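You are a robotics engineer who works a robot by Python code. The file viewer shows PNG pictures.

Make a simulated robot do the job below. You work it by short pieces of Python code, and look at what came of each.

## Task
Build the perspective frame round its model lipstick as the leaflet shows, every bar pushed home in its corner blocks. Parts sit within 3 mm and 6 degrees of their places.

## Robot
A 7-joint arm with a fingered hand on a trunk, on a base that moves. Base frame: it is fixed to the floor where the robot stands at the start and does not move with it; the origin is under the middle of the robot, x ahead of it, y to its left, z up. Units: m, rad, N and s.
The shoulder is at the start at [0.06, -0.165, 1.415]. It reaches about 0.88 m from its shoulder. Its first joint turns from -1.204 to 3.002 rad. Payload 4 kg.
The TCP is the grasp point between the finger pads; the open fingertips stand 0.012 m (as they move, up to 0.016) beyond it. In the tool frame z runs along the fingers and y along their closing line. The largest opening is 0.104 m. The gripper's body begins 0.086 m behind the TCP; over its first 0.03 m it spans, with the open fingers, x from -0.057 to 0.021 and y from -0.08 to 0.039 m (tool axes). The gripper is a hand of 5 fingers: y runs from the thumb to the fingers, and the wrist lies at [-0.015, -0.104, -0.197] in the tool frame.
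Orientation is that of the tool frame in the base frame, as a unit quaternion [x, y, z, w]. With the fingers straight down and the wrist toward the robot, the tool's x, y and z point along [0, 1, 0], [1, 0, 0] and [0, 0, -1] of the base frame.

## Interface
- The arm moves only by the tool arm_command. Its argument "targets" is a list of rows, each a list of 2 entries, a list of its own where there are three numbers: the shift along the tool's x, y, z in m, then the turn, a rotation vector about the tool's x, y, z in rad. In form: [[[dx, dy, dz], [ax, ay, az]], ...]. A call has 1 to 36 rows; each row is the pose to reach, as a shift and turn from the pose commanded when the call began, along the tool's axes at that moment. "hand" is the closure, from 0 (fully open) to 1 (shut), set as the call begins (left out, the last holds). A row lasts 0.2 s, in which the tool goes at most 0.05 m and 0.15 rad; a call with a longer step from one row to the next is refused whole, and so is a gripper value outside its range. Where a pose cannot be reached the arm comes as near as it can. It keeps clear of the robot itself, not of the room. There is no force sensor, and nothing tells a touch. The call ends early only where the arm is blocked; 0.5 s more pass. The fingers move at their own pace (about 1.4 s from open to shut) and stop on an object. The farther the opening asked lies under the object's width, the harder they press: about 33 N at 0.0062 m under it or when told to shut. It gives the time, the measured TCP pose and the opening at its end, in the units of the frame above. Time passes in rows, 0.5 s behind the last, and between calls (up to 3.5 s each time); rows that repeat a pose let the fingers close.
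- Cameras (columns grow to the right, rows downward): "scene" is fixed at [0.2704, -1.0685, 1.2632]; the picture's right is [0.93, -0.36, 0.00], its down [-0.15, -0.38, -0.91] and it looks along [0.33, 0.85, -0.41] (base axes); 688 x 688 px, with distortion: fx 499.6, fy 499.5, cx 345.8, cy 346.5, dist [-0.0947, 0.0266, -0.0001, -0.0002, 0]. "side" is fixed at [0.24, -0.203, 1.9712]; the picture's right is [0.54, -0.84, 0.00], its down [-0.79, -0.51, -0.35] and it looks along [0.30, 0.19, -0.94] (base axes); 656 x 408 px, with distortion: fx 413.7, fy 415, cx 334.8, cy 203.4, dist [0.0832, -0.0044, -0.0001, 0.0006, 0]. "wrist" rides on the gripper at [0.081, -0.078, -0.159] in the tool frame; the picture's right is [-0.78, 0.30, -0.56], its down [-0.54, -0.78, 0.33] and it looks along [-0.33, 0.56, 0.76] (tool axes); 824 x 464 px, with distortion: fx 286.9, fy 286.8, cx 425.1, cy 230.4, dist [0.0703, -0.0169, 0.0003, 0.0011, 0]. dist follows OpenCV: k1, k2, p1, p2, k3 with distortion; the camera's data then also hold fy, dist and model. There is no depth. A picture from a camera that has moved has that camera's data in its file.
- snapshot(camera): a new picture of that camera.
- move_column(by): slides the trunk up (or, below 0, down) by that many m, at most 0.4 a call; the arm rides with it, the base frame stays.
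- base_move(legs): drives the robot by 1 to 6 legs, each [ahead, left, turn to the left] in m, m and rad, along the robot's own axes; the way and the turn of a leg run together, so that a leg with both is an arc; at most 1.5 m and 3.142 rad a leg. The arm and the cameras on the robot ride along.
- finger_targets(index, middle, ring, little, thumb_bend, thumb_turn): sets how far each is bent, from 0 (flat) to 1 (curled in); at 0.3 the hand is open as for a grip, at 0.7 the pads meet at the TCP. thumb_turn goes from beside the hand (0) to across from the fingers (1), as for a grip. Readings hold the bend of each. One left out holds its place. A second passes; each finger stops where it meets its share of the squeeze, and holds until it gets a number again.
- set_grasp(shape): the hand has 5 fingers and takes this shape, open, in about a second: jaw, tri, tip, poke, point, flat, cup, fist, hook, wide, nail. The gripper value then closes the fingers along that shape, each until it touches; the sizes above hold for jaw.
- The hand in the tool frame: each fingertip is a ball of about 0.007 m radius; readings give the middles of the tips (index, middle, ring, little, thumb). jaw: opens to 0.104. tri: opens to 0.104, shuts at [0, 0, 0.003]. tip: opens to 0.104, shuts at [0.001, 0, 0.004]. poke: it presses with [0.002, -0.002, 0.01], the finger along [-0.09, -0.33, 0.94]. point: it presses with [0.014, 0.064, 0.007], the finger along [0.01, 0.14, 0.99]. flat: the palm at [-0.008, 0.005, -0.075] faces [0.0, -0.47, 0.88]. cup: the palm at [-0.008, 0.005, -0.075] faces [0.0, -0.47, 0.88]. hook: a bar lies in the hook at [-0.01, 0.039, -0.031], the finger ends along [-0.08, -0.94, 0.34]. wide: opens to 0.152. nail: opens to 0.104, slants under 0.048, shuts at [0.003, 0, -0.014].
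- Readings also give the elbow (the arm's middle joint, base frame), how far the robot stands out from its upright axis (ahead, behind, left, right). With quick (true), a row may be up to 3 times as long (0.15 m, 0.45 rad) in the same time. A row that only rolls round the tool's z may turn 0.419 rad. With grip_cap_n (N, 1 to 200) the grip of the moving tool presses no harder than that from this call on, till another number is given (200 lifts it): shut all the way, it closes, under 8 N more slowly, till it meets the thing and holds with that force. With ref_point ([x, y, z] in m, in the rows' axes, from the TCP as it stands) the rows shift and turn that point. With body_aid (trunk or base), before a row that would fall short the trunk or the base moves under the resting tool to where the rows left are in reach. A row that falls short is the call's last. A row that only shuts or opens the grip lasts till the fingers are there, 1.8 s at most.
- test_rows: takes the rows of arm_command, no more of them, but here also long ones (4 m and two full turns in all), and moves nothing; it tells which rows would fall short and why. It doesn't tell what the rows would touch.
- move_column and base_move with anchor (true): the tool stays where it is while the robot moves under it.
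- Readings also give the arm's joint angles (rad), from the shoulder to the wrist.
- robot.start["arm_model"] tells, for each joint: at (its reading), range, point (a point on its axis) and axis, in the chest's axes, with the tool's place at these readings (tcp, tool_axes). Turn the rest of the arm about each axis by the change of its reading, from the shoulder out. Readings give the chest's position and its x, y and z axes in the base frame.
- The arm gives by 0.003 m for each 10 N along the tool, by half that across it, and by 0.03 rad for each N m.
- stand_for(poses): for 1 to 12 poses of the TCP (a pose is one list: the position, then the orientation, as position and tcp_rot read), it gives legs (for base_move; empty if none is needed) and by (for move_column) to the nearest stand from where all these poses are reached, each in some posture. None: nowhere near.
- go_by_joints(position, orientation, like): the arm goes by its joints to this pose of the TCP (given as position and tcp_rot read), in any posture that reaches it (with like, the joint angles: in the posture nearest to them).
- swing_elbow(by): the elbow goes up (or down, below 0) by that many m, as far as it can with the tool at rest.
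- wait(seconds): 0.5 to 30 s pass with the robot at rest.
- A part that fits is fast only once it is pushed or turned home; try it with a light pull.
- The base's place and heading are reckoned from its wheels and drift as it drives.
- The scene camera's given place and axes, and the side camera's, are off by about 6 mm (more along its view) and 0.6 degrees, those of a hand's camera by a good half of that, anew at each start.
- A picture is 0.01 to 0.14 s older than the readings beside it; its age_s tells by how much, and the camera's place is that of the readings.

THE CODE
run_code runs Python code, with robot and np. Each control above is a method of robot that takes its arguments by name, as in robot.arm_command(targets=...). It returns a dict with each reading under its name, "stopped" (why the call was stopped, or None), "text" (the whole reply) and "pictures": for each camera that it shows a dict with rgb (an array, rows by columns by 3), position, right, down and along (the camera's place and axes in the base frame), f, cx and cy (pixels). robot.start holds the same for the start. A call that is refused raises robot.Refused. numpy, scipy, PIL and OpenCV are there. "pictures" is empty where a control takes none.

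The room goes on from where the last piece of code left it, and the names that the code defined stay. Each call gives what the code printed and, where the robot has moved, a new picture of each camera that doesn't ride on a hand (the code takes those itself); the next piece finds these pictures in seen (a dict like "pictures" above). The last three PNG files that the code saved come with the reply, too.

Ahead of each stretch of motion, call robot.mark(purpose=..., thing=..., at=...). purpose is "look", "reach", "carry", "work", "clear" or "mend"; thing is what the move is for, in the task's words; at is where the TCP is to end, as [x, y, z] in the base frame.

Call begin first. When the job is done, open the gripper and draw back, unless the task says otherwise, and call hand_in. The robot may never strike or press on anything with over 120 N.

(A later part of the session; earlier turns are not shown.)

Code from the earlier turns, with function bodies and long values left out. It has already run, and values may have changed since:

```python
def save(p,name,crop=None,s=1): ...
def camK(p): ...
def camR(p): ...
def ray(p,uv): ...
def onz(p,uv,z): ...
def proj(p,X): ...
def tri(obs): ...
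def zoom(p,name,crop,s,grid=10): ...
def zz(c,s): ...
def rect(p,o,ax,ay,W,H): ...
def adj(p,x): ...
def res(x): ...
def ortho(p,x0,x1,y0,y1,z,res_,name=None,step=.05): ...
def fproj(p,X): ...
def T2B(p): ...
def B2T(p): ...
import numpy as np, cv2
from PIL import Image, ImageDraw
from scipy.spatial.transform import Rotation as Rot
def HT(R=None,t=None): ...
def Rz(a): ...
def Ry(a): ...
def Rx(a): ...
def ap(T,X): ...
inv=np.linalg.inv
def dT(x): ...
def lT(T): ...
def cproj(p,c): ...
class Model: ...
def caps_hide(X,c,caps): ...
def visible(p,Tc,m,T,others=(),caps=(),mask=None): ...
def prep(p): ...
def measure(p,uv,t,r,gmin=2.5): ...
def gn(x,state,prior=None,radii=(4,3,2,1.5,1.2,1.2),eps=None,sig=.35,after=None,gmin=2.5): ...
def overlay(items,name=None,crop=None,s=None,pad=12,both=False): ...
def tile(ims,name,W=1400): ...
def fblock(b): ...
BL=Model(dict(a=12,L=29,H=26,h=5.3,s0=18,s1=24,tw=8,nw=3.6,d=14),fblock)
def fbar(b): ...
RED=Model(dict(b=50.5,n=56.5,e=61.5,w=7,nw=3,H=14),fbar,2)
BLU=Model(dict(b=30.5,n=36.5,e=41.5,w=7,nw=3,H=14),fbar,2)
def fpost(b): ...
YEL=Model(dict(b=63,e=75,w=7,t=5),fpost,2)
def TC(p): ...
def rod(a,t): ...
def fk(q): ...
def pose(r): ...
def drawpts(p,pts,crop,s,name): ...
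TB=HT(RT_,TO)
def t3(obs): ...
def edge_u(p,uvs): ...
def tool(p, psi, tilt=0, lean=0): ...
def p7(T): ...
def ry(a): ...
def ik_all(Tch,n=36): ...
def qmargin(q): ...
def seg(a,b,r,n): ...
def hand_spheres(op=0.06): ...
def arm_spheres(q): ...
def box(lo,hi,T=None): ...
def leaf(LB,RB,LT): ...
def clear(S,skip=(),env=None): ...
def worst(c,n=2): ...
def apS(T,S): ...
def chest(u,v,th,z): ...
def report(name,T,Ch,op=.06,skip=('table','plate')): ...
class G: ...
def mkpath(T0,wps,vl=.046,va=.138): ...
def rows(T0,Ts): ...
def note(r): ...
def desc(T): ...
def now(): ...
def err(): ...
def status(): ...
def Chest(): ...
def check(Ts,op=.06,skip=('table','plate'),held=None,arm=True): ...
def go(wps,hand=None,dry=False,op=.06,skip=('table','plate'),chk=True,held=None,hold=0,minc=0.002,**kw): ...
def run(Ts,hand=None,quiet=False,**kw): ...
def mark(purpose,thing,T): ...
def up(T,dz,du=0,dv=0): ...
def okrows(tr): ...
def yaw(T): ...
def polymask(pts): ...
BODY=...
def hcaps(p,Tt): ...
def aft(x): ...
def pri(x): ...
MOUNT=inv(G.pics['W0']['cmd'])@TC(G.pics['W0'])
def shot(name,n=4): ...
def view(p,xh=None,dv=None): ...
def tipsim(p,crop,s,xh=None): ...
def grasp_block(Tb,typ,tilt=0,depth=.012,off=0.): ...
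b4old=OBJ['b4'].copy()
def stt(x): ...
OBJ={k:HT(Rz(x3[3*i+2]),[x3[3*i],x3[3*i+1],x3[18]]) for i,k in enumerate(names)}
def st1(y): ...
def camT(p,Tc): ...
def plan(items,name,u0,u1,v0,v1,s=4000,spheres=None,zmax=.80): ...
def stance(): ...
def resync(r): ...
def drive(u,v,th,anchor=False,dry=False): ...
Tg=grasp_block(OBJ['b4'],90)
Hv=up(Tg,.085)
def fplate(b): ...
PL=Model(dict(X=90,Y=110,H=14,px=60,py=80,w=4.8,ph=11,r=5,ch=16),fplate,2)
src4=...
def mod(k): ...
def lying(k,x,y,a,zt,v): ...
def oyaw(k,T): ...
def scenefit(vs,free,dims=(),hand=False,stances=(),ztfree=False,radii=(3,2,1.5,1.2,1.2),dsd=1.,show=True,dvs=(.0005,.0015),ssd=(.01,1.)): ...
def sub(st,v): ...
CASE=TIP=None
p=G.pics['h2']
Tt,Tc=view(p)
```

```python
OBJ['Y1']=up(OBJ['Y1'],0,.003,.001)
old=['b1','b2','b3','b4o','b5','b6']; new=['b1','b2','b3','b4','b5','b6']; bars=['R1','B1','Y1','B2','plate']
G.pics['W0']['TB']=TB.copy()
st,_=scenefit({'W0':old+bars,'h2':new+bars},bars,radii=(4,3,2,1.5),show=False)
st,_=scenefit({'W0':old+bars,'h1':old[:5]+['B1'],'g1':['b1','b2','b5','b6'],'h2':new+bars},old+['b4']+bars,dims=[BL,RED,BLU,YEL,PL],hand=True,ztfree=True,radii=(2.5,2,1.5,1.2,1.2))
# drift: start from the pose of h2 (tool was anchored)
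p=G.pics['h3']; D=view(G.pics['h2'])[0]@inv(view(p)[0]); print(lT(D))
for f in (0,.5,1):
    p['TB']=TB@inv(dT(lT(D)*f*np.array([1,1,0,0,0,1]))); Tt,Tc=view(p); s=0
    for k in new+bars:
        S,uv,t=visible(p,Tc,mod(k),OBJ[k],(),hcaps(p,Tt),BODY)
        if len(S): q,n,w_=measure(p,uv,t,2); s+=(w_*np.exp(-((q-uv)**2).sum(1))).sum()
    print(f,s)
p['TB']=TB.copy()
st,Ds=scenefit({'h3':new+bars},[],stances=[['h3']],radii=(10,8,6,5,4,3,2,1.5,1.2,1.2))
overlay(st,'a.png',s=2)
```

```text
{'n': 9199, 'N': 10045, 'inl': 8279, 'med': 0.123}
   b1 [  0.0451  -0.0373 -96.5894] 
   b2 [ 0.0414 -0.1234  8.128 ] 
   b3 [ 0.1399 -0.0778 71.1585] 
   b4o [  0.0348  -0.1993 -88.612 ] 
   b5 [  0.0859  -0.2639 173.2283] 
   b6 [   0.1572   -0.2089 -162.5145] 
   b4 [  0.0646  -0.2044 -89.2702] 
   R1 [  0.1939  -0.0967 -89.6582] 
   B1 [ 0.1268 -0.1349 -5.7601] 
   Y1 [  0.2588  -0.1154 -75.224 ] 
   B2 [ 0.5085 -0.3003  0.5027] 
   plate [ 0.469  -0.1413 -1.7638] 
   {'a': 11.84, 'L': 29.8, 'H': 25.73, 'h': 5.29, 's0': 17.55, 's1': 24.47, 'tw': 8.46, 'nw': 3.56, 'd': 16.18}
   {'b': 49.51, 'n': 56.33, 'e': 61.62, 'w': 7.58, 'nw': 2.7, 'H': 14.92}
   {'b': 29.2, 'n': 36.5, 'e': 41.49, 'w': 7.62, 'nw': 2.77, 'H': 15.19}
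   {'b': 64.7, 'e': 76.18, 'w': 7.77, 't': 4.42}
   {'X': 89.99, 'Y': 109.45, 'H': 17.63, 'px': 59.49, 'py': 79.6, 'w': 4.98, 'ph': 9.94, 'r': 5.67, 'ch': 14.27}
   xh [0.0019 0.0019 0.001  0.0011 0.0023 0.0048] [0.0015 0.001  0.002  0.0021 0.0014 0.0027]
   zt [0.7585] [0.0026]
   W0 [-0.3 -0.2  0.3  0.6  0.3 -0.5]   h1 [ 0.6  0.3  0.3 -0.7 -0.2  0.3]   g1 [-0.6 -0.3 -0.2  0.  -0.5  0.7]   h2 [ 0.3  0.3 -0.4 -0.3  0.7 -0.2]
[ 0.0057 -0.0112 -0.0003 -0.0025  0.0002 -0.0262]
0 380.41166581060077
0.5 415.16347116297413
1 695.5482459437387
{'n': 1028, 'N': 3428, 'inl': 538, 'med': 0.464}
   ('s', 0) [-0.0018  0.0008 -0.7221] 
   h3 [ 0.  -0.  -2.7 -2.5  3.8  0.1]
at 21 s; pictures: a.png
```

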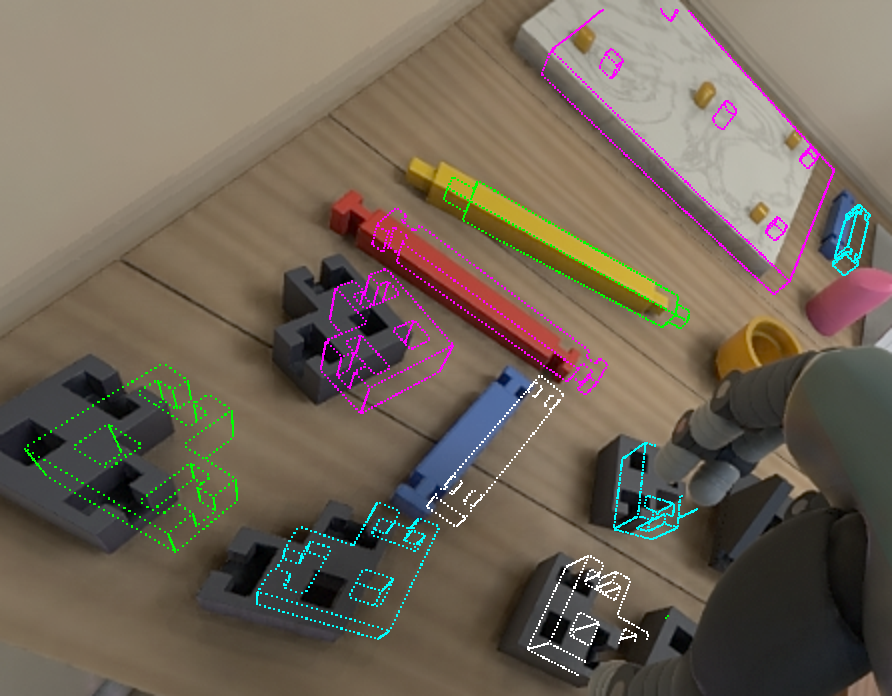

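```python
src5=r'''
def grads(p,s):
    key='_g%.1f'%s
    if key not in p:
        f=np.asarray(p['rgb']).astype('float32'); f=np.sqrt(f+8)*20; f=cv2.GaussianBlur(f,(0,0),.7)
        gx=cv2.Sobel(f,cv2.CV_32F,1,0,ksize=3)/8; gy=cv2.Sobel(f,cv2.CV_32F,0,1,ksize=3)/8
        a,b,c=(gx*gx).mean(2),(gx*gy).mean(2),(gy*gy).mean(2); m=a+c; w=np.minimum(np.sqrt(m)/8,1)**1.5/(m+1e-6)
        p[key]=np.stack([cv2.GaussianBlur((a-c)*w,(0,0),s),cv2.GaussianBlur(2*b*w,(0,0),s)],-1)
    return p[key]
def coarse(items,c,rng=.03,arng=4,step=.003,astep=1.):
    """planar shift D of the items' objects (about c) that best fits the edges"""
    dat=[]
    for s in items:
        S,uv,t=visible(s['p'],s['Tc'],s['m'],s['T'],s.get('others',()),s.get('caps',()),s.get('mask'))
        if len(S)<3: continue
        k=max(1,len(S)*len(items)//900); S,t=S[::k],t[::k]; an=2*np.arctan2(t[:,0],-t[:,1]); dat.append((s,ap(s['T'],S@s['m'].v),np.cos(an),np.sin(an)))
    best=np.zeros(3); c=np.array([c[0],c[1],0])
    for lv,(r,st,ar,ast,bl) in enumerate([(rng,step,arng,astep,2.),(step*1.2,step/3,astep*1.2,astep/3,1.)]):
        g=np.arange(-r,r+1e-9,st); off=np.stack(np.meshgrid(g,g,[0]),-1).reshape(-1,3)+[best[0],best[1],0]; res=[]
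        for a in np.arange(-ar,ar+1e-9,ast)+best[2]:
            sc=np.zeros(len(off))
            for s,X,cs,sn in dat:
                Y=((X-c)@Rz(a).T+c)[None]+off[:,None]; uv=cproj(s['p'],ap(inv(s['Tc']),Y)).astype('float32')
                F=cv2.remap(grads(s['p'],bl),uv[...,0],uv[...,1],cv2.INTER_LINEAR); sc+=(F[...,0]*cs+F[...,1]*sn).sum(1)
            i=sc.argmax(); res.append((sc[i],off[i,0],off[i,1],a))
        b=max(res); best=np.array(b[1:])
    print('  coarse',np.round(best,4),'score %.2f'%(b[0]/sum(len(d[1]) for d in dat)))
    return HT(None,c+[best[0],best[1],0])@HT(Rz(best[2]))@HT(None,-c)
def items(v,ks):
    p=G.pics[v]; Tt,Tc=view(p); cp=hcaps(p,Tt)
    return [dict(p=p,Tc=Tc,m=mod(k),T=OBJ[k],caps=cp,mask=BODY,others=[(mod(j),OBJ[j]) for j in ks if j!=k],k=k) for k in ks]
def locate(v,ks,rng=.03,arng=4,astep=1.):
    p=G.pics[v]
    if rng:
        D=coarse(items(v,ks),np.mean([OBJ[k][:3,3] for k in ks],0),rng,arng,astep=astep); p['TB']=p['TB']@D
    st,Ds=scenefit({v:ks},[],stances=[[v]],radii=(2.5,2,1.5,1.2,1.2)); G.TB=p['TB'].copy(); print('  stance',np.round(stance(),3)); return st
def find(v,k,rng=.04,arng=12,around=()):
    it=items(v,[k]+list(around))[:1]; OBJ[k]=coarse(it,OBJ[k][:3,3],rng,arng,.002,3.)@OBJ[k]
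    return scenefit({v:[k]+list(around)},[k],radii=(2,1.5,1.2,1.2),dvs=(.0005,.0015) if around else (1e-5,1e-5))[0]
'''
open('fit2.py','w').write(src5); exec(src5)
G.pics['h3']['TB']=TB.copy()
st=locate('h3',new+bars); print(lT(inv(TB)@G.TB)); print(desc(now()))
overlay(st,'a.png',s=2)
```

```text
coarse [-0.0066  0.0154  1.8   ] score 0.52
{'n': 3147, 'N': 3522, 'inl': 2812, 'med': 0.126}
   ('s', 0) [-0.0005  0.0001 -0.0003] 
   h3 [ 0.  -0.  -0.7 -0.  -1.5  0. ]
  stance [-0.253 -0.312 57.51 ]
[-0.0109  0.0093  0.      0.      0.      0.0314]
[ 0.0781 -0.206   0.8601] psi 0.3 tilt 0.1 lean 0.1
at 21 s; pictures: a.png
```

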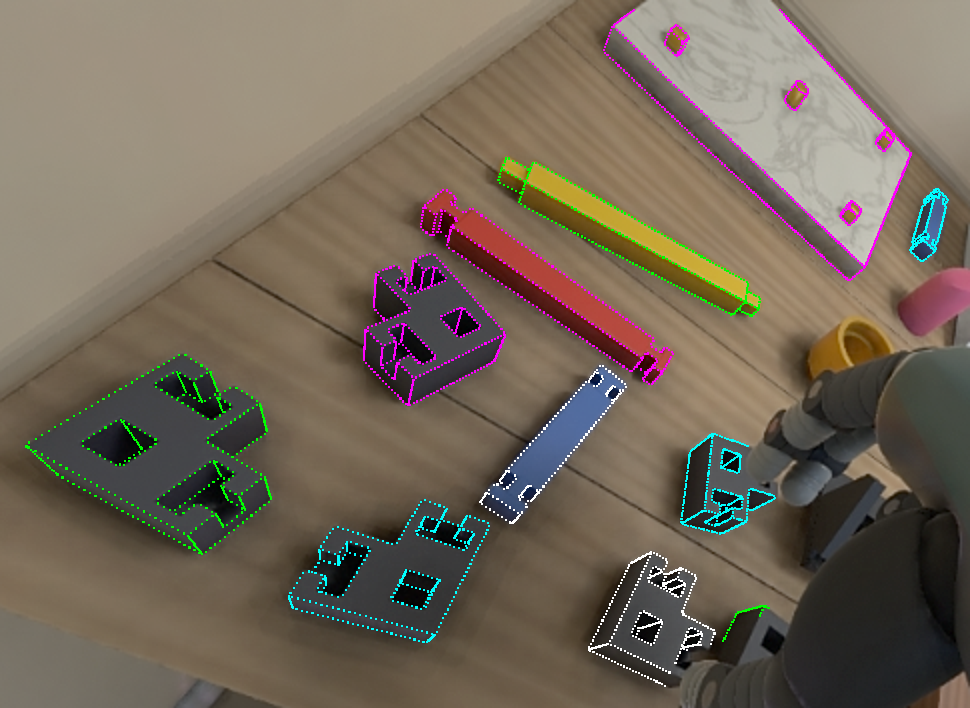

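```python
Tg=grasp_block(OBJ['b4'],90); print(desc(Tg))
mark('reach','corner block',Tg)
go([(up(Tg,.04),.02,.8),(Tg,0,.3)])
p=shot('g2'); Tt,Tc=view(p); print(desc(Tt))
st=find('g2','b4',.04,9,['b1','b2','b3','b6','R1','B1']); Tt=st[0]['Tc']@inv(MOUNT@dT(G.xh)); print(desc(Tt),lT(inv(Tt)@grasp_block(OBJ['b4'],90)))
overlay(st[:1],'a.png',s=6,pad=25,both=True)
```

```text
[ 0.0736 -0.2043  0.7763] psi 0.7 tilt -0.0 lean -0.0
  rows 6 hand [('holder', 0.038), ('wallL', 0.113), ('cup', 0.12)] arm [('table', 0.171), ('wallL', 0.179)] qmargin 0.39 D 0.395..0.462 qend [ 0.2  0.8 -1.4  1.7 -0.1 -1.5  2.4]
t23.6 [ 0.073  -0.2066  0.7773] psi 0.8 tilt 0.1 lean 0.1 | err mm [-0.7 -2.3  1. ] deg [-0.07  0.09  0.1 ] | w 0.0646 q [ 0.21  0.77 -1.45  1.72 -0.13 -1.46  2.44] elb [ 0.14 -0.42  1.16] zc 1.415 
[ 0.0739 -0.2048  0.7773] psi 1.0 tilt -0.0 lean 0.0
  coarse [ 0.0016 -0.0011  0.4   ] score 0.34
{'n': 1634, 'N': 1934, 'inl': 1458, 'med': 0.175}
   b4 [  0.0647  -0.2043 -89.3012] 
   g2 [ 0.7 -1.3  1.1  3.5  0.8  0.4]
[ 0.0725 -0.204   0.7762] psi 1.0 tilt -0.1 lean 0.2 [-0.0002  0.0012 -0.0001 -0.0037 -0.0013  0.0048]
at 24 s; pictures: scene, side, a.png
```

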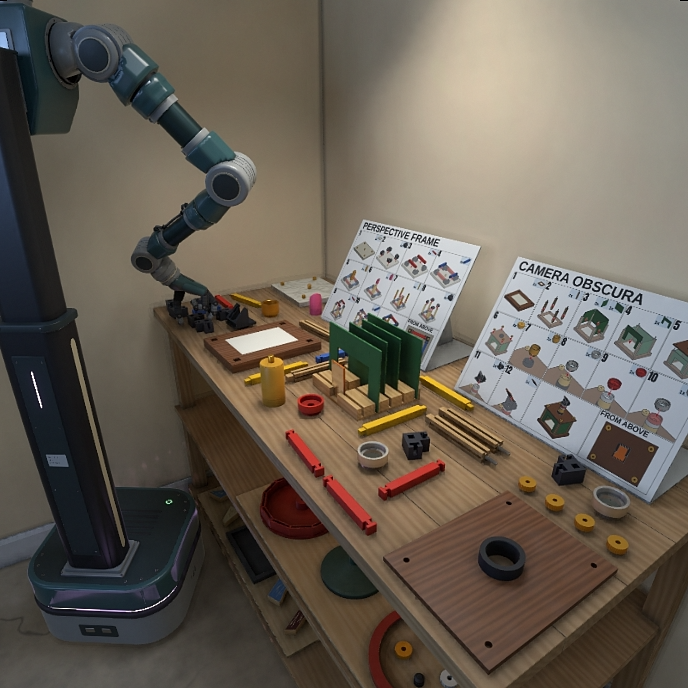

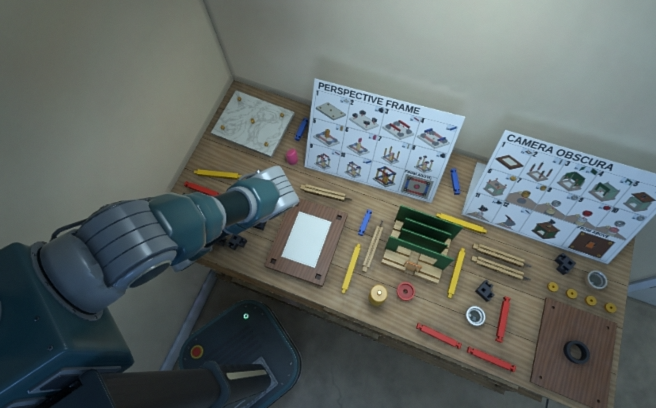

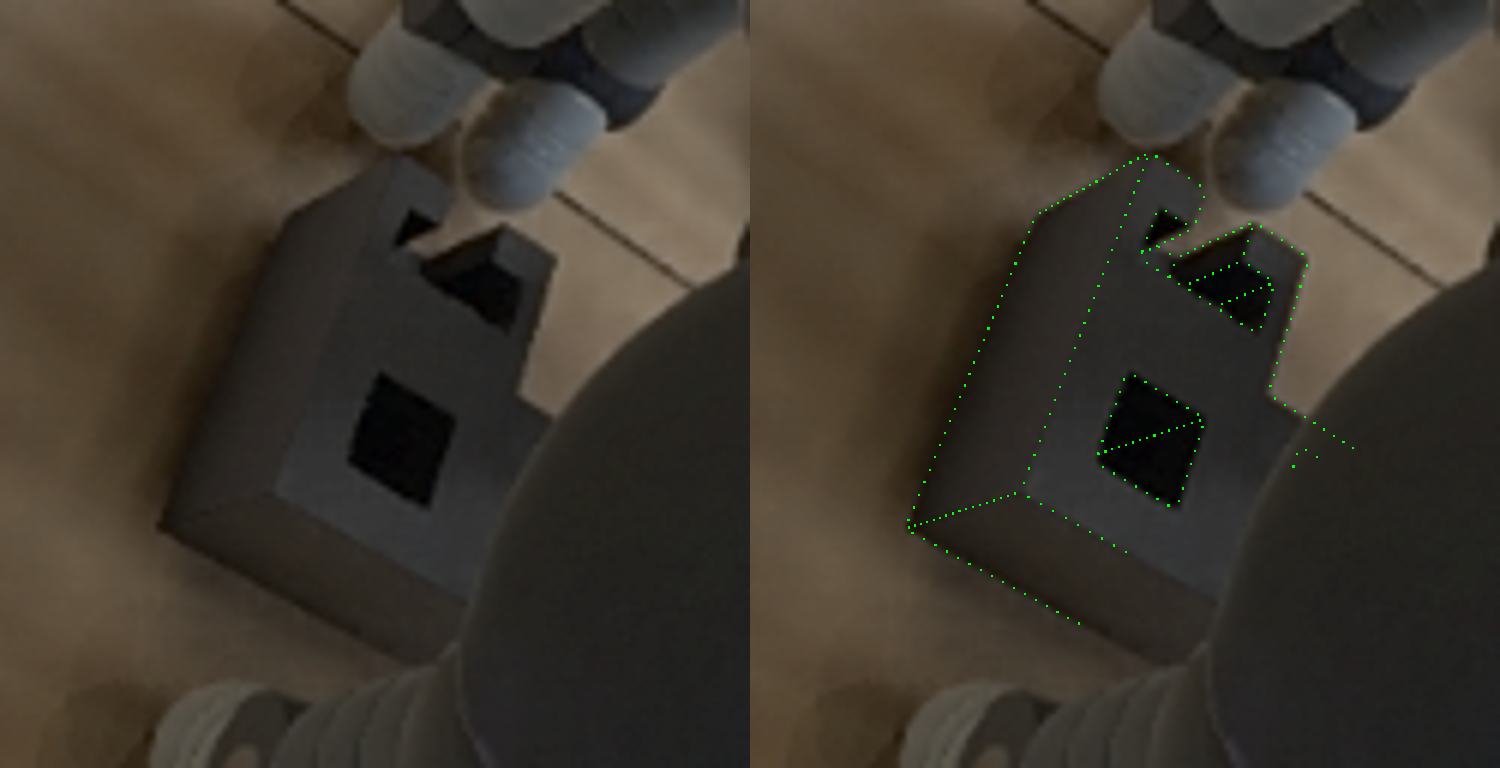

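```python
def grip(h,cap=None,n=1):
    kw={} if cap is None else dict(grip_cap_n=cap)
    r=run([now()]*n,hand=h,**kw); print('  tips',np.round(np.array(r['fingertips'])[[0,1,4]]*1000,1).tolist(),r['bend']); return r
r=grip(1,25); print(r['text'][:600])
def inhand(v,m,Tio,radii=(4,3,2,1.5,1.2,1.2),sd=(.003,.06),others=()):
    p=G.pics[v]; Tc=MOUNT@dT(G.xh); cp=hcaps(p,np.eye(4))
    f=lambda x:[dict(p=p,Tc=Tc,m=m,T=Tio@dT(x),caps=cp,mask=BODY,others=others)]
    x,info=gn(np.zeros(6),f,prior=lambda x:x/np.repeat(sd,3),radii=radii,gmin=1.2)
    print('  inhand',v,'d mm',np.round(x[:3]*1000,1),'deg',np.round(np.degrees(x[3:]),1),'sd',np.round(info['sd'][:3]*1000,2),np.round(np.degrees(info['sd'][3:]),2),info['n'],info['inl'],info['med'])
    return Tio@dT(x),f(x)
Tio0=inv(Tt)@OBJ['b4']
shot('g2c'); Tio,it=inhand('g2c',BL,Tio0); overlay(it,'a.png',s=5,pad=25,both=True)
```

```text
t26.3 [ 0.0735 -0.2065  0.7776] psi 0.8 tilt 0.1 lean 0.1 | err mm [-0.1 -2.2  1.3] deg [-0.07  0.09  0.1 ] | w 0.0323 q [ 0.21  0.77 -1.45  1.72 -0.13 -1.46  2.44] elb [ 0.13 -0.42  1.17] zc 1.415 
  tips [[8.6, 22.4, 3.8], [-8.3, 22.1, 4.2], [0.2, -26.8, 2.3]] [0.57, 0.57, 1.0, 1.0, 0.55, 1.0]
t: 26.3
position: [0.3345, 0.3059, 0.7776]
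tcp_rot: [0.615, 0.789, -0.001, 0.0]
gripper_width: 0.0323
shape: tri
bend: [0.57, 0.57, 1.0, 1.0, 0.55, 1.0]
fingertips: [[0.0086, 0.0224, 0.0038], [-0.0083, 0.0221, 0.0042], [-0.0258, -0.0067, -0.064], [-0.0365, -0.0067, -0.0695], [0.0002, -0.0268, 0.0023]]
joint angles: [0.208, 0.771, -1.447, 1.719, -0.129, -1.464, 2.436]
elbow: [0.4431, 0.1104, 1.1653]
joints allow a turn about the tool's z of: [2.443, -1.92]
trunk travel left (down, up): [-0.91, 0.0]
robot x, y, heading: [0.0357, 0.1316, 1.235]
stands out: [0.31, 0.24, 0.24, 0.462]
chest position
  inhand g2c d mm [-0.1  1.2 -0. ] deg [ 0.8  1.4 -0.4] sd [0.62 0.76 1.25] [1.91 0.8  1.15] 59 47 0.205
at 26 s; pictures: scene, side, a.png
```

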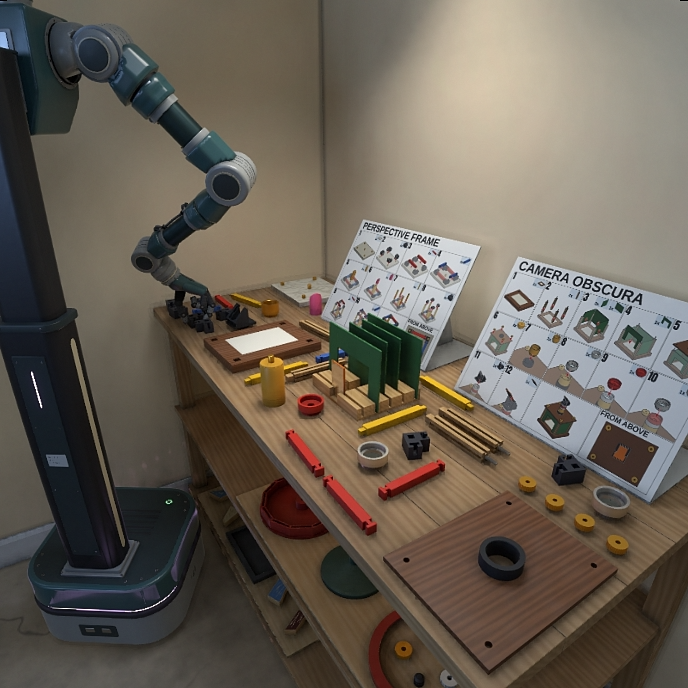

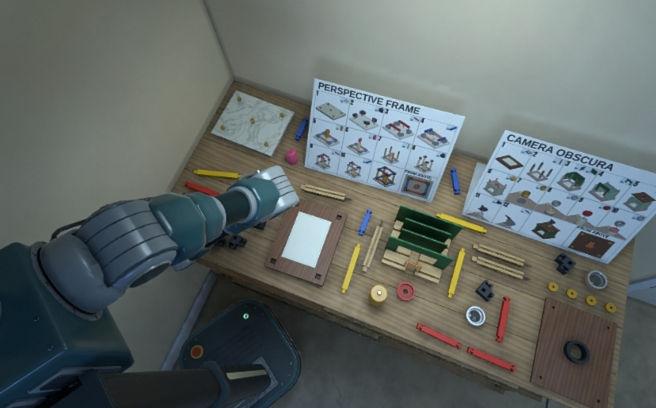

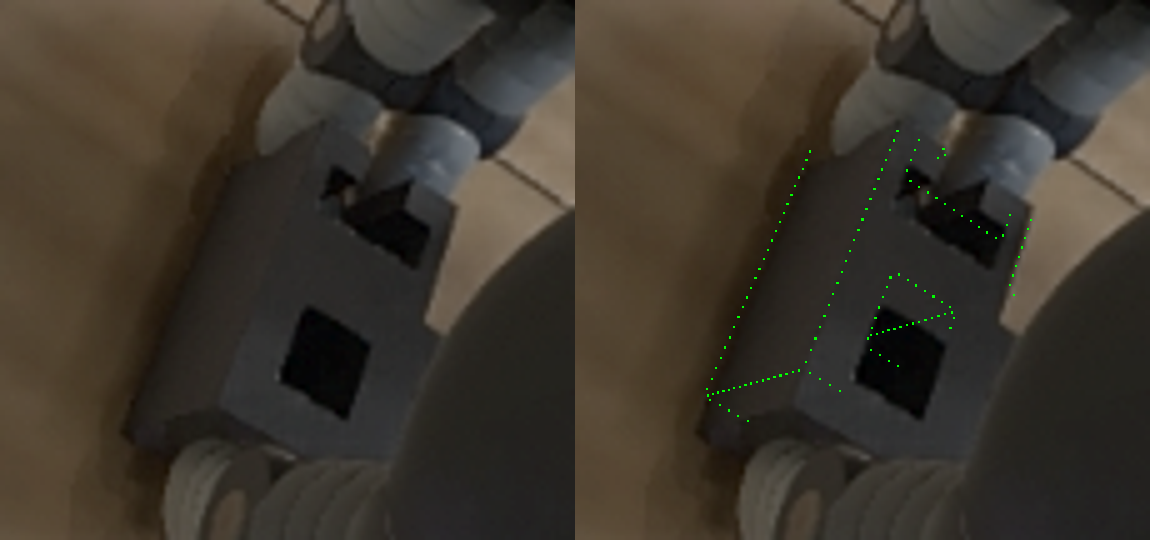

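```python
def hcaps(p,Tt):
    t=p['tips']; c=[]
    for i in ((0,1) if p.get('shape','tri')!='tip' else (0,)):
        kn=np.array([t[i][0],.03,-.068]); pip=np.array([t[i][0],.025+t[i][1]*.62,-.033]); c+=[(t[i],pip,.0078),(pip,kn,.010)]
    th=t[4]; mid=np.array([-.002,-.018+th[1]*.6,-.05]); c+=[(th,mid,.0092),(mid+[0,0,-.006],np.array([-.004,-.04,-.085]),.0175)]
    return [(ap(Tt,a),ap(Tt,b),r) for a,b,r in c]
def inhand(v,m,Tio,radii=(2.5,2,1.5,1.2,1.2),sd=(.002,.05),others=(),rng=.006,quiet=False):
    p=G.pics[v]; Tc=MOUNT@dT(G.xh); cp=hcaps(p,np.eye(4)); T0_=Tio
    if rng: Tio=coarse([dict(p=p,Tc=Tc,m=m,T=Tio,caps=cp,mask=BODY)],[0,0,0],rng,4,.001,2.)@Tio
    f=lambda x:[dict(p=p,Tc=Tc,m=m,T=dT(x)@Tio,caps=cp,mask=BODY,others=others)]
    x,info=gn(np.zeros(6),f,prior=lambda x:x/np.repeat(sd,3),radii=radii,gmin=1.2); T=dT(x)@Tio; x=lT(T@inv(T0_))
    if not quiet: print('  inhand',v,'d mm',np.round(x[:3]*1000,1),'deg',np.round(np.degrees(x[3:]),1),'sd',np.round(info['sd'][:3]*1000,2),np.round(np.degrees(info['sd'][3:]),2),info['n'],info['inl'],info['med'])
    return T,[dict(f(np.zeros(6))[0],T=T)]
Tio,it=inhand('g2c',BL,Tio0); print(ap(inv(Tio),G.pics['g2c']['tips'][[0,1,4]])*1000)
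tile([overlay(it,None,s=5,pad=25,both=True),tipsim(G.pics['g2c'],(380,215,490,335),6)],'a.png')
```

```text
coarse [ 0.0001 -0.0035  0.2667] score 0.30
  inhand g2c d mm [ 0.3 -3.7 -0.4] deg [0.5 0.8 0.4] sd [0.36 0.4  0.69] [0.57 0.49 0.3 ] 161 143 0.157
[[ -8.7621  33.8346 -12.2728]
 [  8.1442  33.7412 -12.4461]
 [  0.2151 -15.2676 -10.9176]]
at 26 s; pictures: a.png
```

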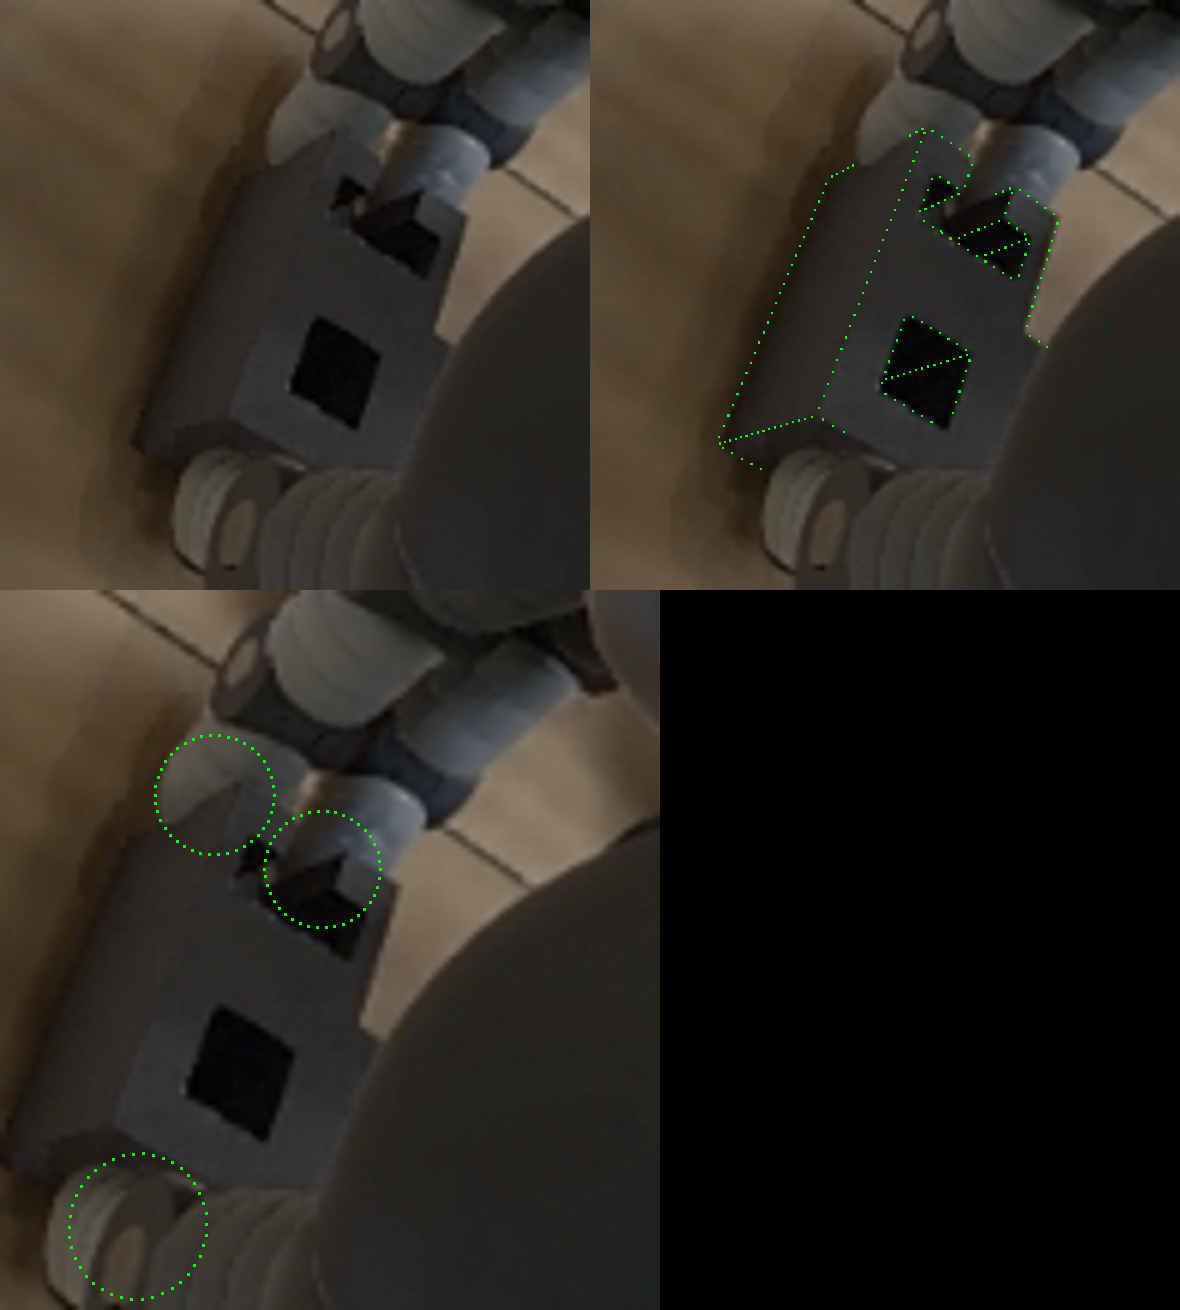

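```python
CORN=dict(FR=(-1,-1,0),BR=(1,-1,90),BL=(1,1,180),FL=(-1,1,-90))
def seat(c,lvl=0):
    sx,sy,a=CORN[c]; return OBJ['plate']@HT(Rz(a),[sx*.060,sy*.080,.026+lvl*(.130+.026)])
G.Tio=Tio; Tp=seat('FR')@inv(G.Tio); print(desc(Tp))
mark('carry','corner block',Tp)
Hh=up(Tp,.035+.15)
go([(up(now(),.09),.05,.9),(Hh,0,1)],op=.04)
shot('p1h')
r=robot.move_column(by=-.15); Tc_=G.cmd.copy(); resync(r); print(lT(inv(HT(None,[0,0,-.15])@Tc_)@G.cmd)); G.cmd=HT(None,[0,0,-.15])@Tc_; status()
p=shot('p1'); tile([Image.fromarray(G.pics['p1h']['rgb']),Image.fromarray(p['rgb'])],'a.png',1700)
```

```text
[ 0.4069 -0.2079  0.7937] psi 88.9 tilt 0.8 lean -0.3
  rows 16 hand [('holder', 0.04), ('cup', 0.099), ('wallL', 0.113)] arm [('leaf1', 0.135), ('wallB', 0.156)] qmargin 0.42 D 0.366..0.555 qend [ 0.3  1.4 -0.8  1.3  2.3 -0.6 -1.3]
t32.4 [ 0.4059 -0.2088  0.9773] psi 89.0 tilt 0.7 lean -0.4 | err mm [-1.  -0.9 -1.4] deg [0.08 0.04 0.06] | w 0.0321 q [ 0.03  1.32 -0.44  1.28  2.08 -0.7  -1.17] elb [ 0.2  -0.51  1.32] zc 1.415 
[ 0.0008 -0.0003  0.0001  0.0006  0.0009  0.001 ]
t34.9 [ 0.4061 -0.2082  0.8286] psi 88.9 tilt 0.7 lean -0.3 | err mm [-0.8 -0.3 -0.1] deg [-0.03  0.05 -0.06] | w 0.0321 q [ 0.02  1.31 -0.43  1.28  2.08 -0.71 -1.17] elb [ 0.2  -0.51  1.17] zc 1.266
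at 35 s; pictures: scene, side, a.png
```

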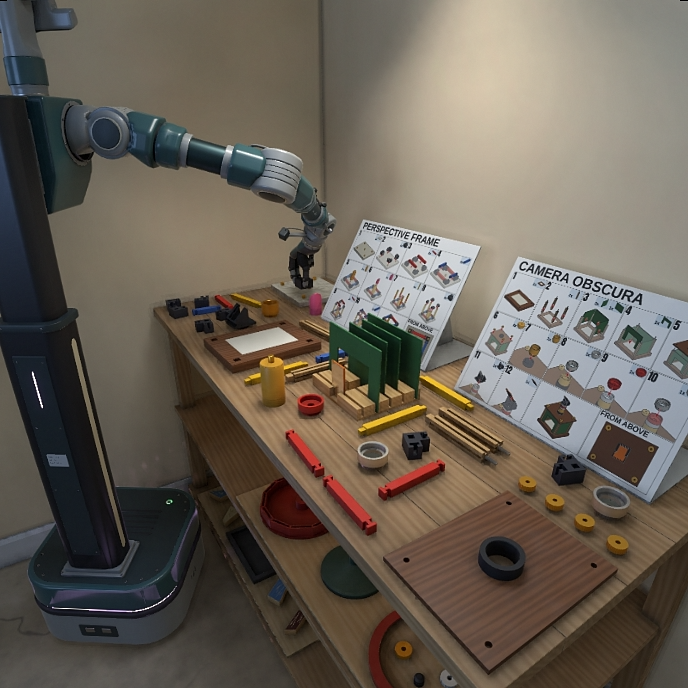

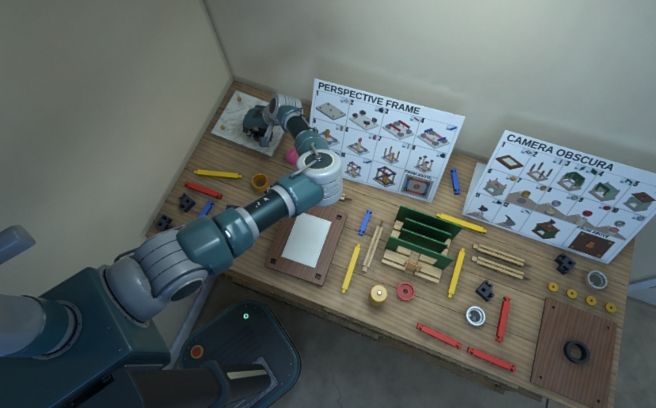

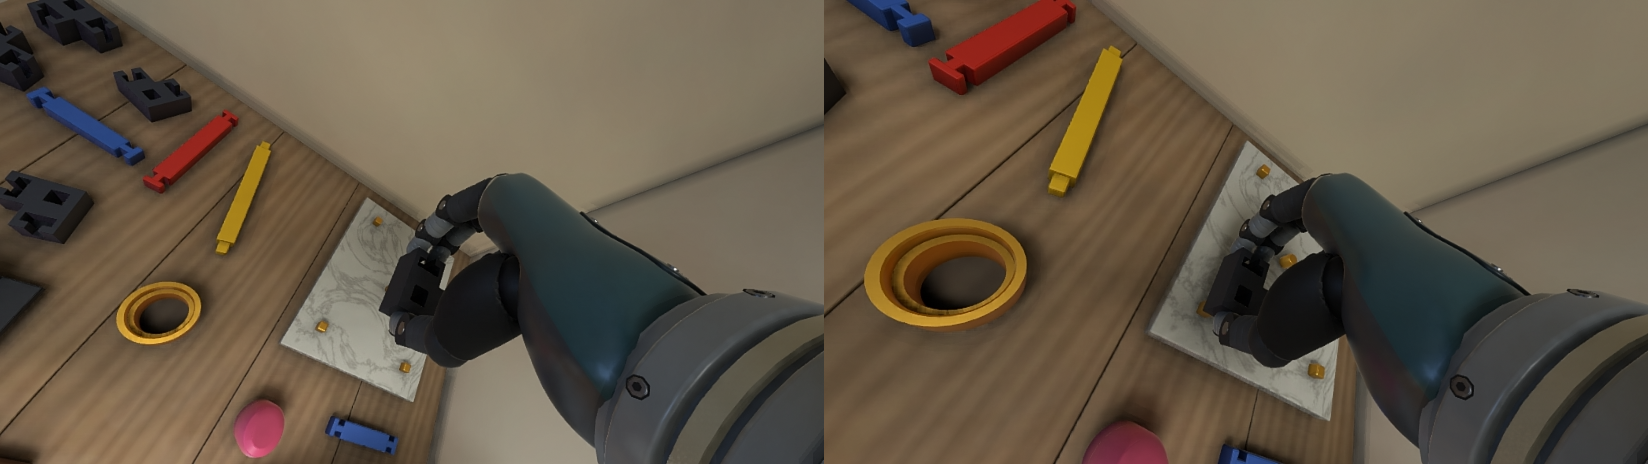

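```python
_h0=hcaps
def hcaps(p,Tt):
    c=_h0(p,Tt)
    if p.get('held') is not None: c=c+[(ap(Tt,a),ap(Tt,b),r) for a,b,r in p['held']]
    return c
def heldcaps(k,Tio):
    if k[0]=='b': L=[([0,0,-.013],[.02,0,-.013],.021),([0,0,-.013],[0,.02,-.013],.021)]
    elif k[0] in'RB': e=mod(k).par()['e']/1000; L=[([-e+.005,0,-.008],[e-.005,0,-.008],.0125)]
    elif k[0]=='Y': L=[([0,0,-.07],[0,0,.07],.0125)]
    elif k[0]=='c': L=[([0,0,-.07],[0,0,0],.027)]
    else: L=[([0,0,-.05],[0,0,-.01],.021)]
    return [(ap(Tio,a),ap(Tio,b),r) for a,b,r in L]
for v in('p1h','p1'): G.pics[v]['held']=heldcaps('b',G.Tio)
for v in ('h3','g2'): G.pics[v]['TB']=G.TB.copy()
st,_=scenefit({'p1h':['b1','b2','b3','b6']+bars,'p1':['R1','Y1','plate']},[],radii=(6,4,3,2,1.5),dvs=(.001,.003))
VS={'W0':old+bars,'h1':old[:5]+['B1'],'g1':['b1','b2','b5','b6'],'h2':new+bars,'h3':new+bars,'g2':['b1','b2','b3','b4','b6','R1','B1','Y1'],'p1h':['b1','b2','b3','b6']+bars,'p1':['R1','Y1','plate']}
st,Ds=scenefit(VS,old+['b4']+bars,dims=[BL,RED,BLU,YEL,PL],hand=True,ztfree=True,stances=[['h3','g2','p1h','p1']],radii=(4,3,2,1.5,1.2,1.2),dvs=(.0007,.0015))
G.TB=G.pics['p1']['TB'].copy()
overlay([s for s in sub(st,'p1') if s['k']=='plate'],'a.png',s=3,both=True)
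```

```text
{'n': 3630, 'N': 4146, 'inl': 2878, 'med': 0.205}
   p1h [-0.5  1.8 -0.7  0.5 -0.4 -2.7]   p1 [ 1.8  2.  -0.6  0.4 -1.9 -1.9]
{'n': 18025, 'N': 20323, 'inl': 16079, 'med': 0.131}
   b1 [  0.0455  -0.0374 -96.6951] 
   b2 [ 0.0416 -0.1234  7.9947] 
   b3 [ 0.1401 -0.078  71.0635] 
   b4o [  0.0349  -0.1993 -88.7141] 
   b5 [  0.0858  -0.2639 173.1038] 
   b6 [   0.1572   -0.2091 -162.7476] 
   b4 [  0.0648  -0.2044 -89.3535] 
   R1 [  0.1938  -0.097  -89.7447] 
   B1 [ 0.1269 -0.1351 -5.7793] 
   Y1 [  0.2587  -0.1158 -75.2701] 
   B2 [ 0.5073 -0.3008  0.3528] 
   plate [ 0.4688 -0.142  -1.8248] 
   {'a': 11.82, 'L': 29.76, 'H': 25.62, 'h': 5.31, 's0': 17.51, 's1': 24.46, 'tw': 8.47, 'nw': 3.55, 'd': 16.08}
   {'b': 49.29, 'n': 56.25, 'e': 61.4, 'w': 7.54, 'nw': 2.64, 'H': 15.19}
   {'b': 29.14, 'n': 36.46, 'e': 41.43, 'w': 7.63, 'nw': 2.75, 'H': 15.28}
   {'b': 64.61, 'e': 76.21, 'w': 7.76, 't': 4.43}
   {'X': 89.73, 'Y': 109.47, 'H': 17.4, 'px': 59.87, 'py': 79.67, 'w': 4.77, 'ph': 10.46, 'r': 5.66, 'ch': 14.02}
   xh [ 0.002   0.0014  0.0011 -0.0005  0.0028  0.0058] [0.0015 0.001  0.002  0.0015 0.001  0.002 ]
   zt [0.7589] [0.0026]
   ('s', 0) [-0.0009  0.0005  0.0859] 
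   W0 [-0.1 -0.3  0.5  0.1  0.7 -0.7]   h1 [ 0.6  0.2  0.4 -0.9 -0.6  0.4]   g1 [-0.7 -0.5 -0.1 -0.8 -0.3  0.6]   h2 [ 0.3  0.2 -0.3 -0.7  0.7 -0.4]   h3 [-0.5  0.7 -0.6 -0.5 -1.4  1.3]   g2 [ 0.2 -0.6  1.2  2.5  0.8  1.8]   p1h [-0.8  0.1 -0.3 -0.5 -0.6 -1.3]   p1 [ 1.   0.2 -0.8  0.5  0.8 -1.4]
at 35 s; pictures: a.png
```

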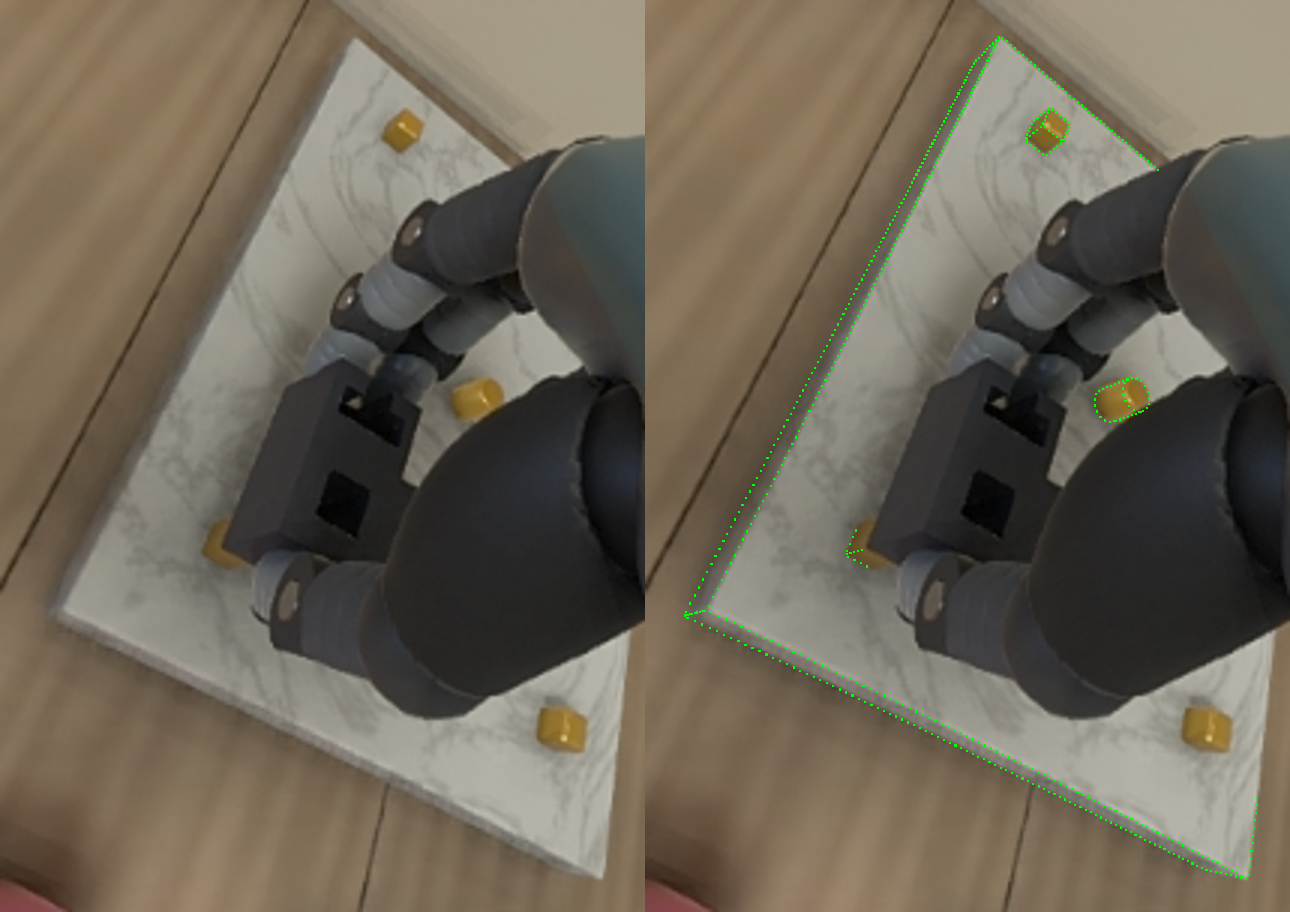

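```python
def seat(c,lvl=0):
    sx,sy,a=CORN[c]; d=PL.par(); return OBJ['plate']@HT(Rz(a),[sx*d['px']/1000,sy*d['py']/1000,.0258+lvl*(.1295+.0258)])
def inhand(vs,m,Tio,Tpri=None,radii=(2.5,2,1.5,1.2,1.2),sd=(.003,.005,.0006,.03,.03,.06),rng=0,quiet=False):
    vs=[vs] if isinstance(vs,str) else vs; Tc=MOUNT@dT(G.xh); Tpri=Tio if Tpri is None else Tpri
    base=[dict(p=G.pics[v],Tc=Tc,m=m,caps=_h0(G.pics[v],np.eye(4)),mask=BODY) for v in vs]
    if rng: Tio=coarse([dict(base[0],T=Tio)],[0,0,0],rng,4,.001,2.)@Tio
    f=lambda x:[dict(b,T=dT(x)@Tpri) for b in base]
    x,info=gn(lT(Tio@inv(Tpri)),f,prior=lambda x:x/np.array(sd),radii=radii,gmin=1.2)
    if not quiet: print('  inhand',vs,'d mm',np.round(x[:3]*1000,1),'deg',np.round(np.degrees(x[3:]),1),'sd',np.round(info['sd'][:3]*1000,2),np.round(np.degrees(info['sd'][3:]),2),info['n'],info['inl'],info['med'])
    return dT(x)@Tpri,f(x)
def toolof(st): return st[0]['Tc']@inv(MOUNT@dT(G.xh))
st,_=scenefit({'g2':['b1','b2','b3','b4','b6','R1','B1','Y1']},['b4'],show=False); Tio0=inv(toolof(st))@OBJ['b4']
for v in('g2c','p1h','p1'): Tio,it=inhand(v,BL,G.Tio,Tio0)
Tio,it=inhand(['p1h','p1'],BL,G.Tio,Tio0); G.Tio=Tio
st,_=scenefit({'p1':['plate','Y1','R1']},[],dvs=(.001,.002)); Tt=toolof(st)
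def rel(Tgoal,T): 
    return np.round((T[:3,3]-Tgoal[:3,3])*1000,2),np.round(np.degrees(Rot.from_matrix(T[:3,:3]@Tgoal[:3,:3].T).as_rotvec()),2)
print('part vs seat',rel(seat('FR')@HT(None,[0,0,-.026]),Tt@Tio@HT(None,[0,0,-.026])),' tool vs cmd',rel(now(),Tt))
overlay(it[1:],'a.png',s=6,pad=12,both=True)
```

```text
inhand ['g2c'] d mm [ 0.1 -3.5 -0.1] deg [0.2 0.9 0.3] sd [0.26 0.28 0.48] [0.49 0.48 0.28] 161 139 0.158
  inhand ['p1h'] d mm [ 0.2 -3.7  0.4] deg [ 0.6  0.2 -0.4] sd [0.18 0.2  0.38] [0.38 0.28 0.25] 180 170 0.098
  inhand ['p1'] d mm [ 0.2 -3.7  0.4] deg [ 0.6  0.2 -0.4] sd [0.18 0.2  0.38] [0.39 0.29 0.25] 179 170 0.095
  inhand ['p1h', 'p1'] d mm [ 0.1 -3.6  0.5] deg [ 0.6  0.3 -0.4] sd [0.14 0.16 0.3 ] [0.28 0.21 0.18] 358 340 0.089
{'n': 992, 'N': 1135, 'inl': 800, 'med': 0.167}
   p1 [ 1.   0.2 -0.8  0.6  0.8 -1.4]
part vs seat (array([-2.08,  0.2 , 33.87]), array([-0.2 , -0.52,  0.77]))  tool vs cmd (array([-1.77, -1.32, -0.5 ]), array([-0.05,  0.05, -0.06]))
at 35 s; pictures: a.png
```

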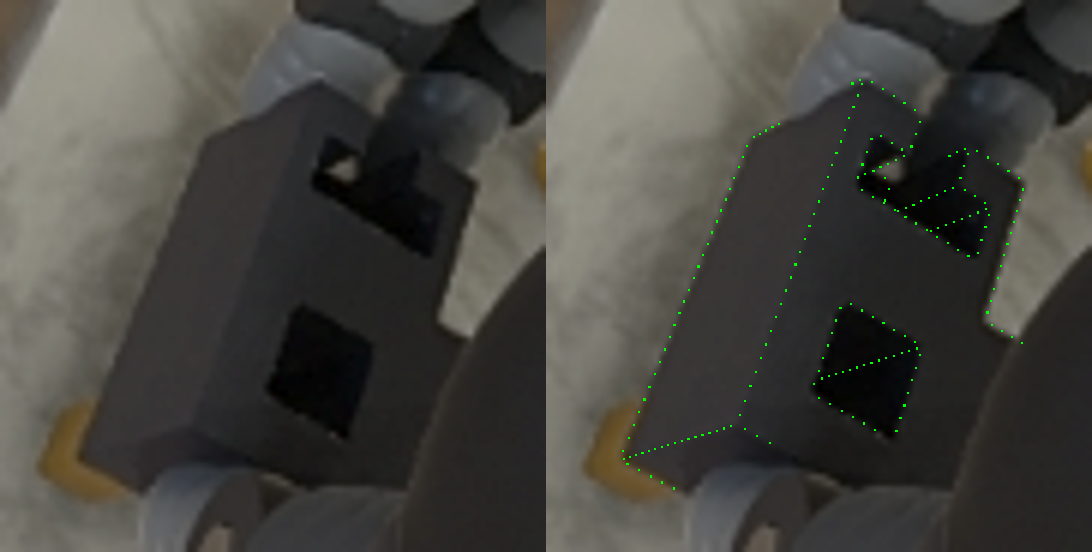

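```python
def see(name,k,goal,refs,ref=None,fit=True,show=None,dvs=(.001,.002),vs=None):
    """picture; tool pose from the fixed things, held part's pose, offset from its goal"""
    p=shot(name); p['held']=heldcaps(k,G.Tio)
    st,_=scenefit({name:refs},[],dvs=dvs,radii=(4,3,2,1.5,1.2,1.2),show=False); G.Tt=toolof(st); it=[]
    if fit:
        Tio,it=inhand([name]+(vs or []),mod(k),G.Tio,G.Tpri,sd=G.sd); G.Tio=Tio
    R=HT(None,G.ref if ref is None else ref); G.off=rel(goal@R,G.Tt@G.Tio@R)
    print(' ',name,'part-goal',*G.off,'| tool-cmd',*rel(now(),G.Tt),'| pic-cmd',rel(now(),view(p)[0])[0])
    if show:
        a=[dict(s) for s in st]+[dict(p=p,Tc=st[0]['Tc'],m=mod(k),T=G.Tt@G.Tio,caps=_h0(p,G.Tt),mask=BODY)]
        overlay(a,show,crop=G.crop,s=G.cs,both=True)
    return st
def aim(goal,h):
    Tw=up(goal,h)@inv(G.Tio); N=now()
    return HT(Tw[:3,:3]@G.Tt[:3,:3].T@N[:3,:3],Tw[:3,3]-G.Tt[:3,3]+N[:3,3])
G.Tt=Tt; G.Tpri=Tio0; G.sd=(.003,.005,.0006,.03,.03,.06); G.ref=[0,0,-.026]; G.crop=(340,200,520,350); G.cs=4
goal=seat('FR')
go([(aim(goal,.0135),0,.25)],op=.04)
st=see('p2','b4',goal,['plate','Y1','R1'])
```

```text
rows 3 hand [('tip', 0.051), ('leaf1', 0.056), ('cup', 0.094)] arm [('leaf1', 0.036), ('tip', 0.129)] qmargin 0.79 D 0.557..0.565 qend [ 0.1  1.3 -0.5  1.2  2.1 -0.7 -1.2]
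t35.8 [ 0.4074 -0.2076  0.8057] psi 88.5 tilt 0.3 lean -0.7 | err mm [-1.1 -0.3 -2.6] deg [ 0.17 -0.06  0.25] | w 0.0321 q [ 0.05  1.25 -0.44  1.22  2.06 -0.73 -1.2 ] elb [ 0.2  -0.5   1.15] zc 1.266 
  inhand ['p2'] d mm [ 0.2 -3.7  0.4] deg [ 0.5  0.3 -0.4] sd [0.19 0.2  0.38] [0.43 0.3  0.24] 188 177 0.102
  p2 part-goal [-1.43 -0.22 12.13] [0.14 0.05 0.36] | tool-cmd [-3.18 -1.53 -1.95] [0.04 0.1  0.27] | pic-cmd [-2.63 -1.59 -1.1 ]
at 36 s; pictures: scene, side
```

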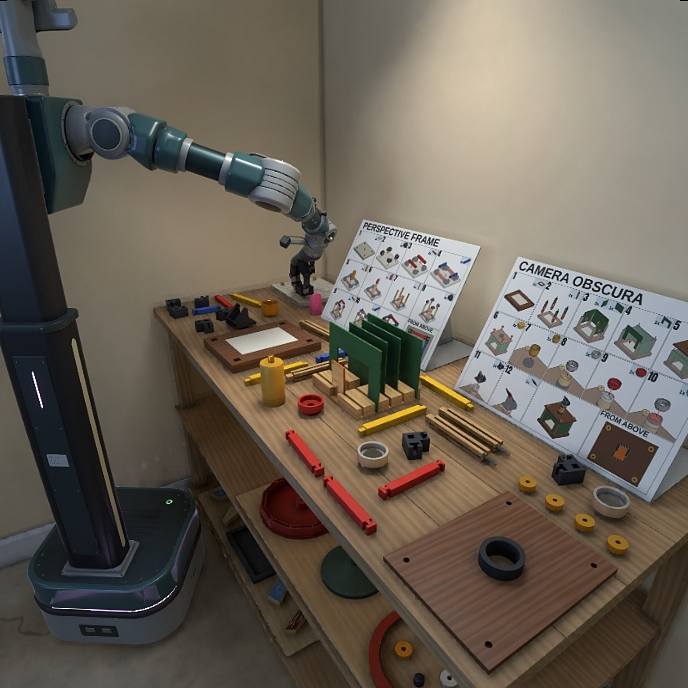

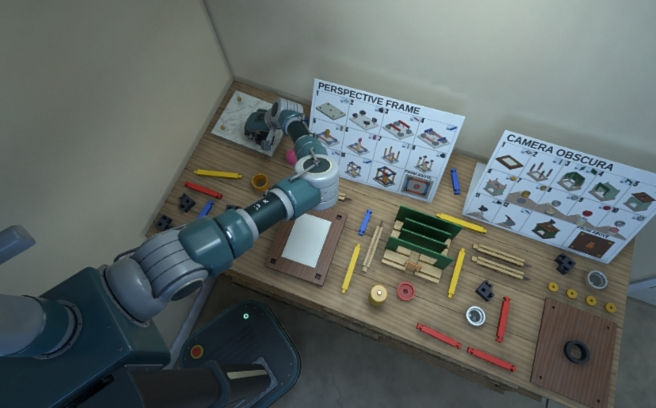

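```python
st=see('p2b','b4',goal,['plate','Y1','R1'],show='a.png')
print(G.pics['p2']['position'],G.pics['p2b']['position'])
```

```text
inhand ['p2b'] d mm [ 0.2 -3.7  0.4] deg [ 0.6  0.3 -0.4] sd [0.19 0.21 0.39] [0.43 0.31 0.24] 186 177 0.108
  p2b part-goal [-1.43 -0.23 12.14] [0.11 0.05 0.35] | tool-cmd [-3.18 -1.53 -1.95] [0.03 0.1  0.27] | pic-cmd [-2.63 -1.59 -1.1 ]
[0.5962 0.2848 0.9649] [0.5962 0.2848 0.9649]
at 36 s; pictures: a.png
```

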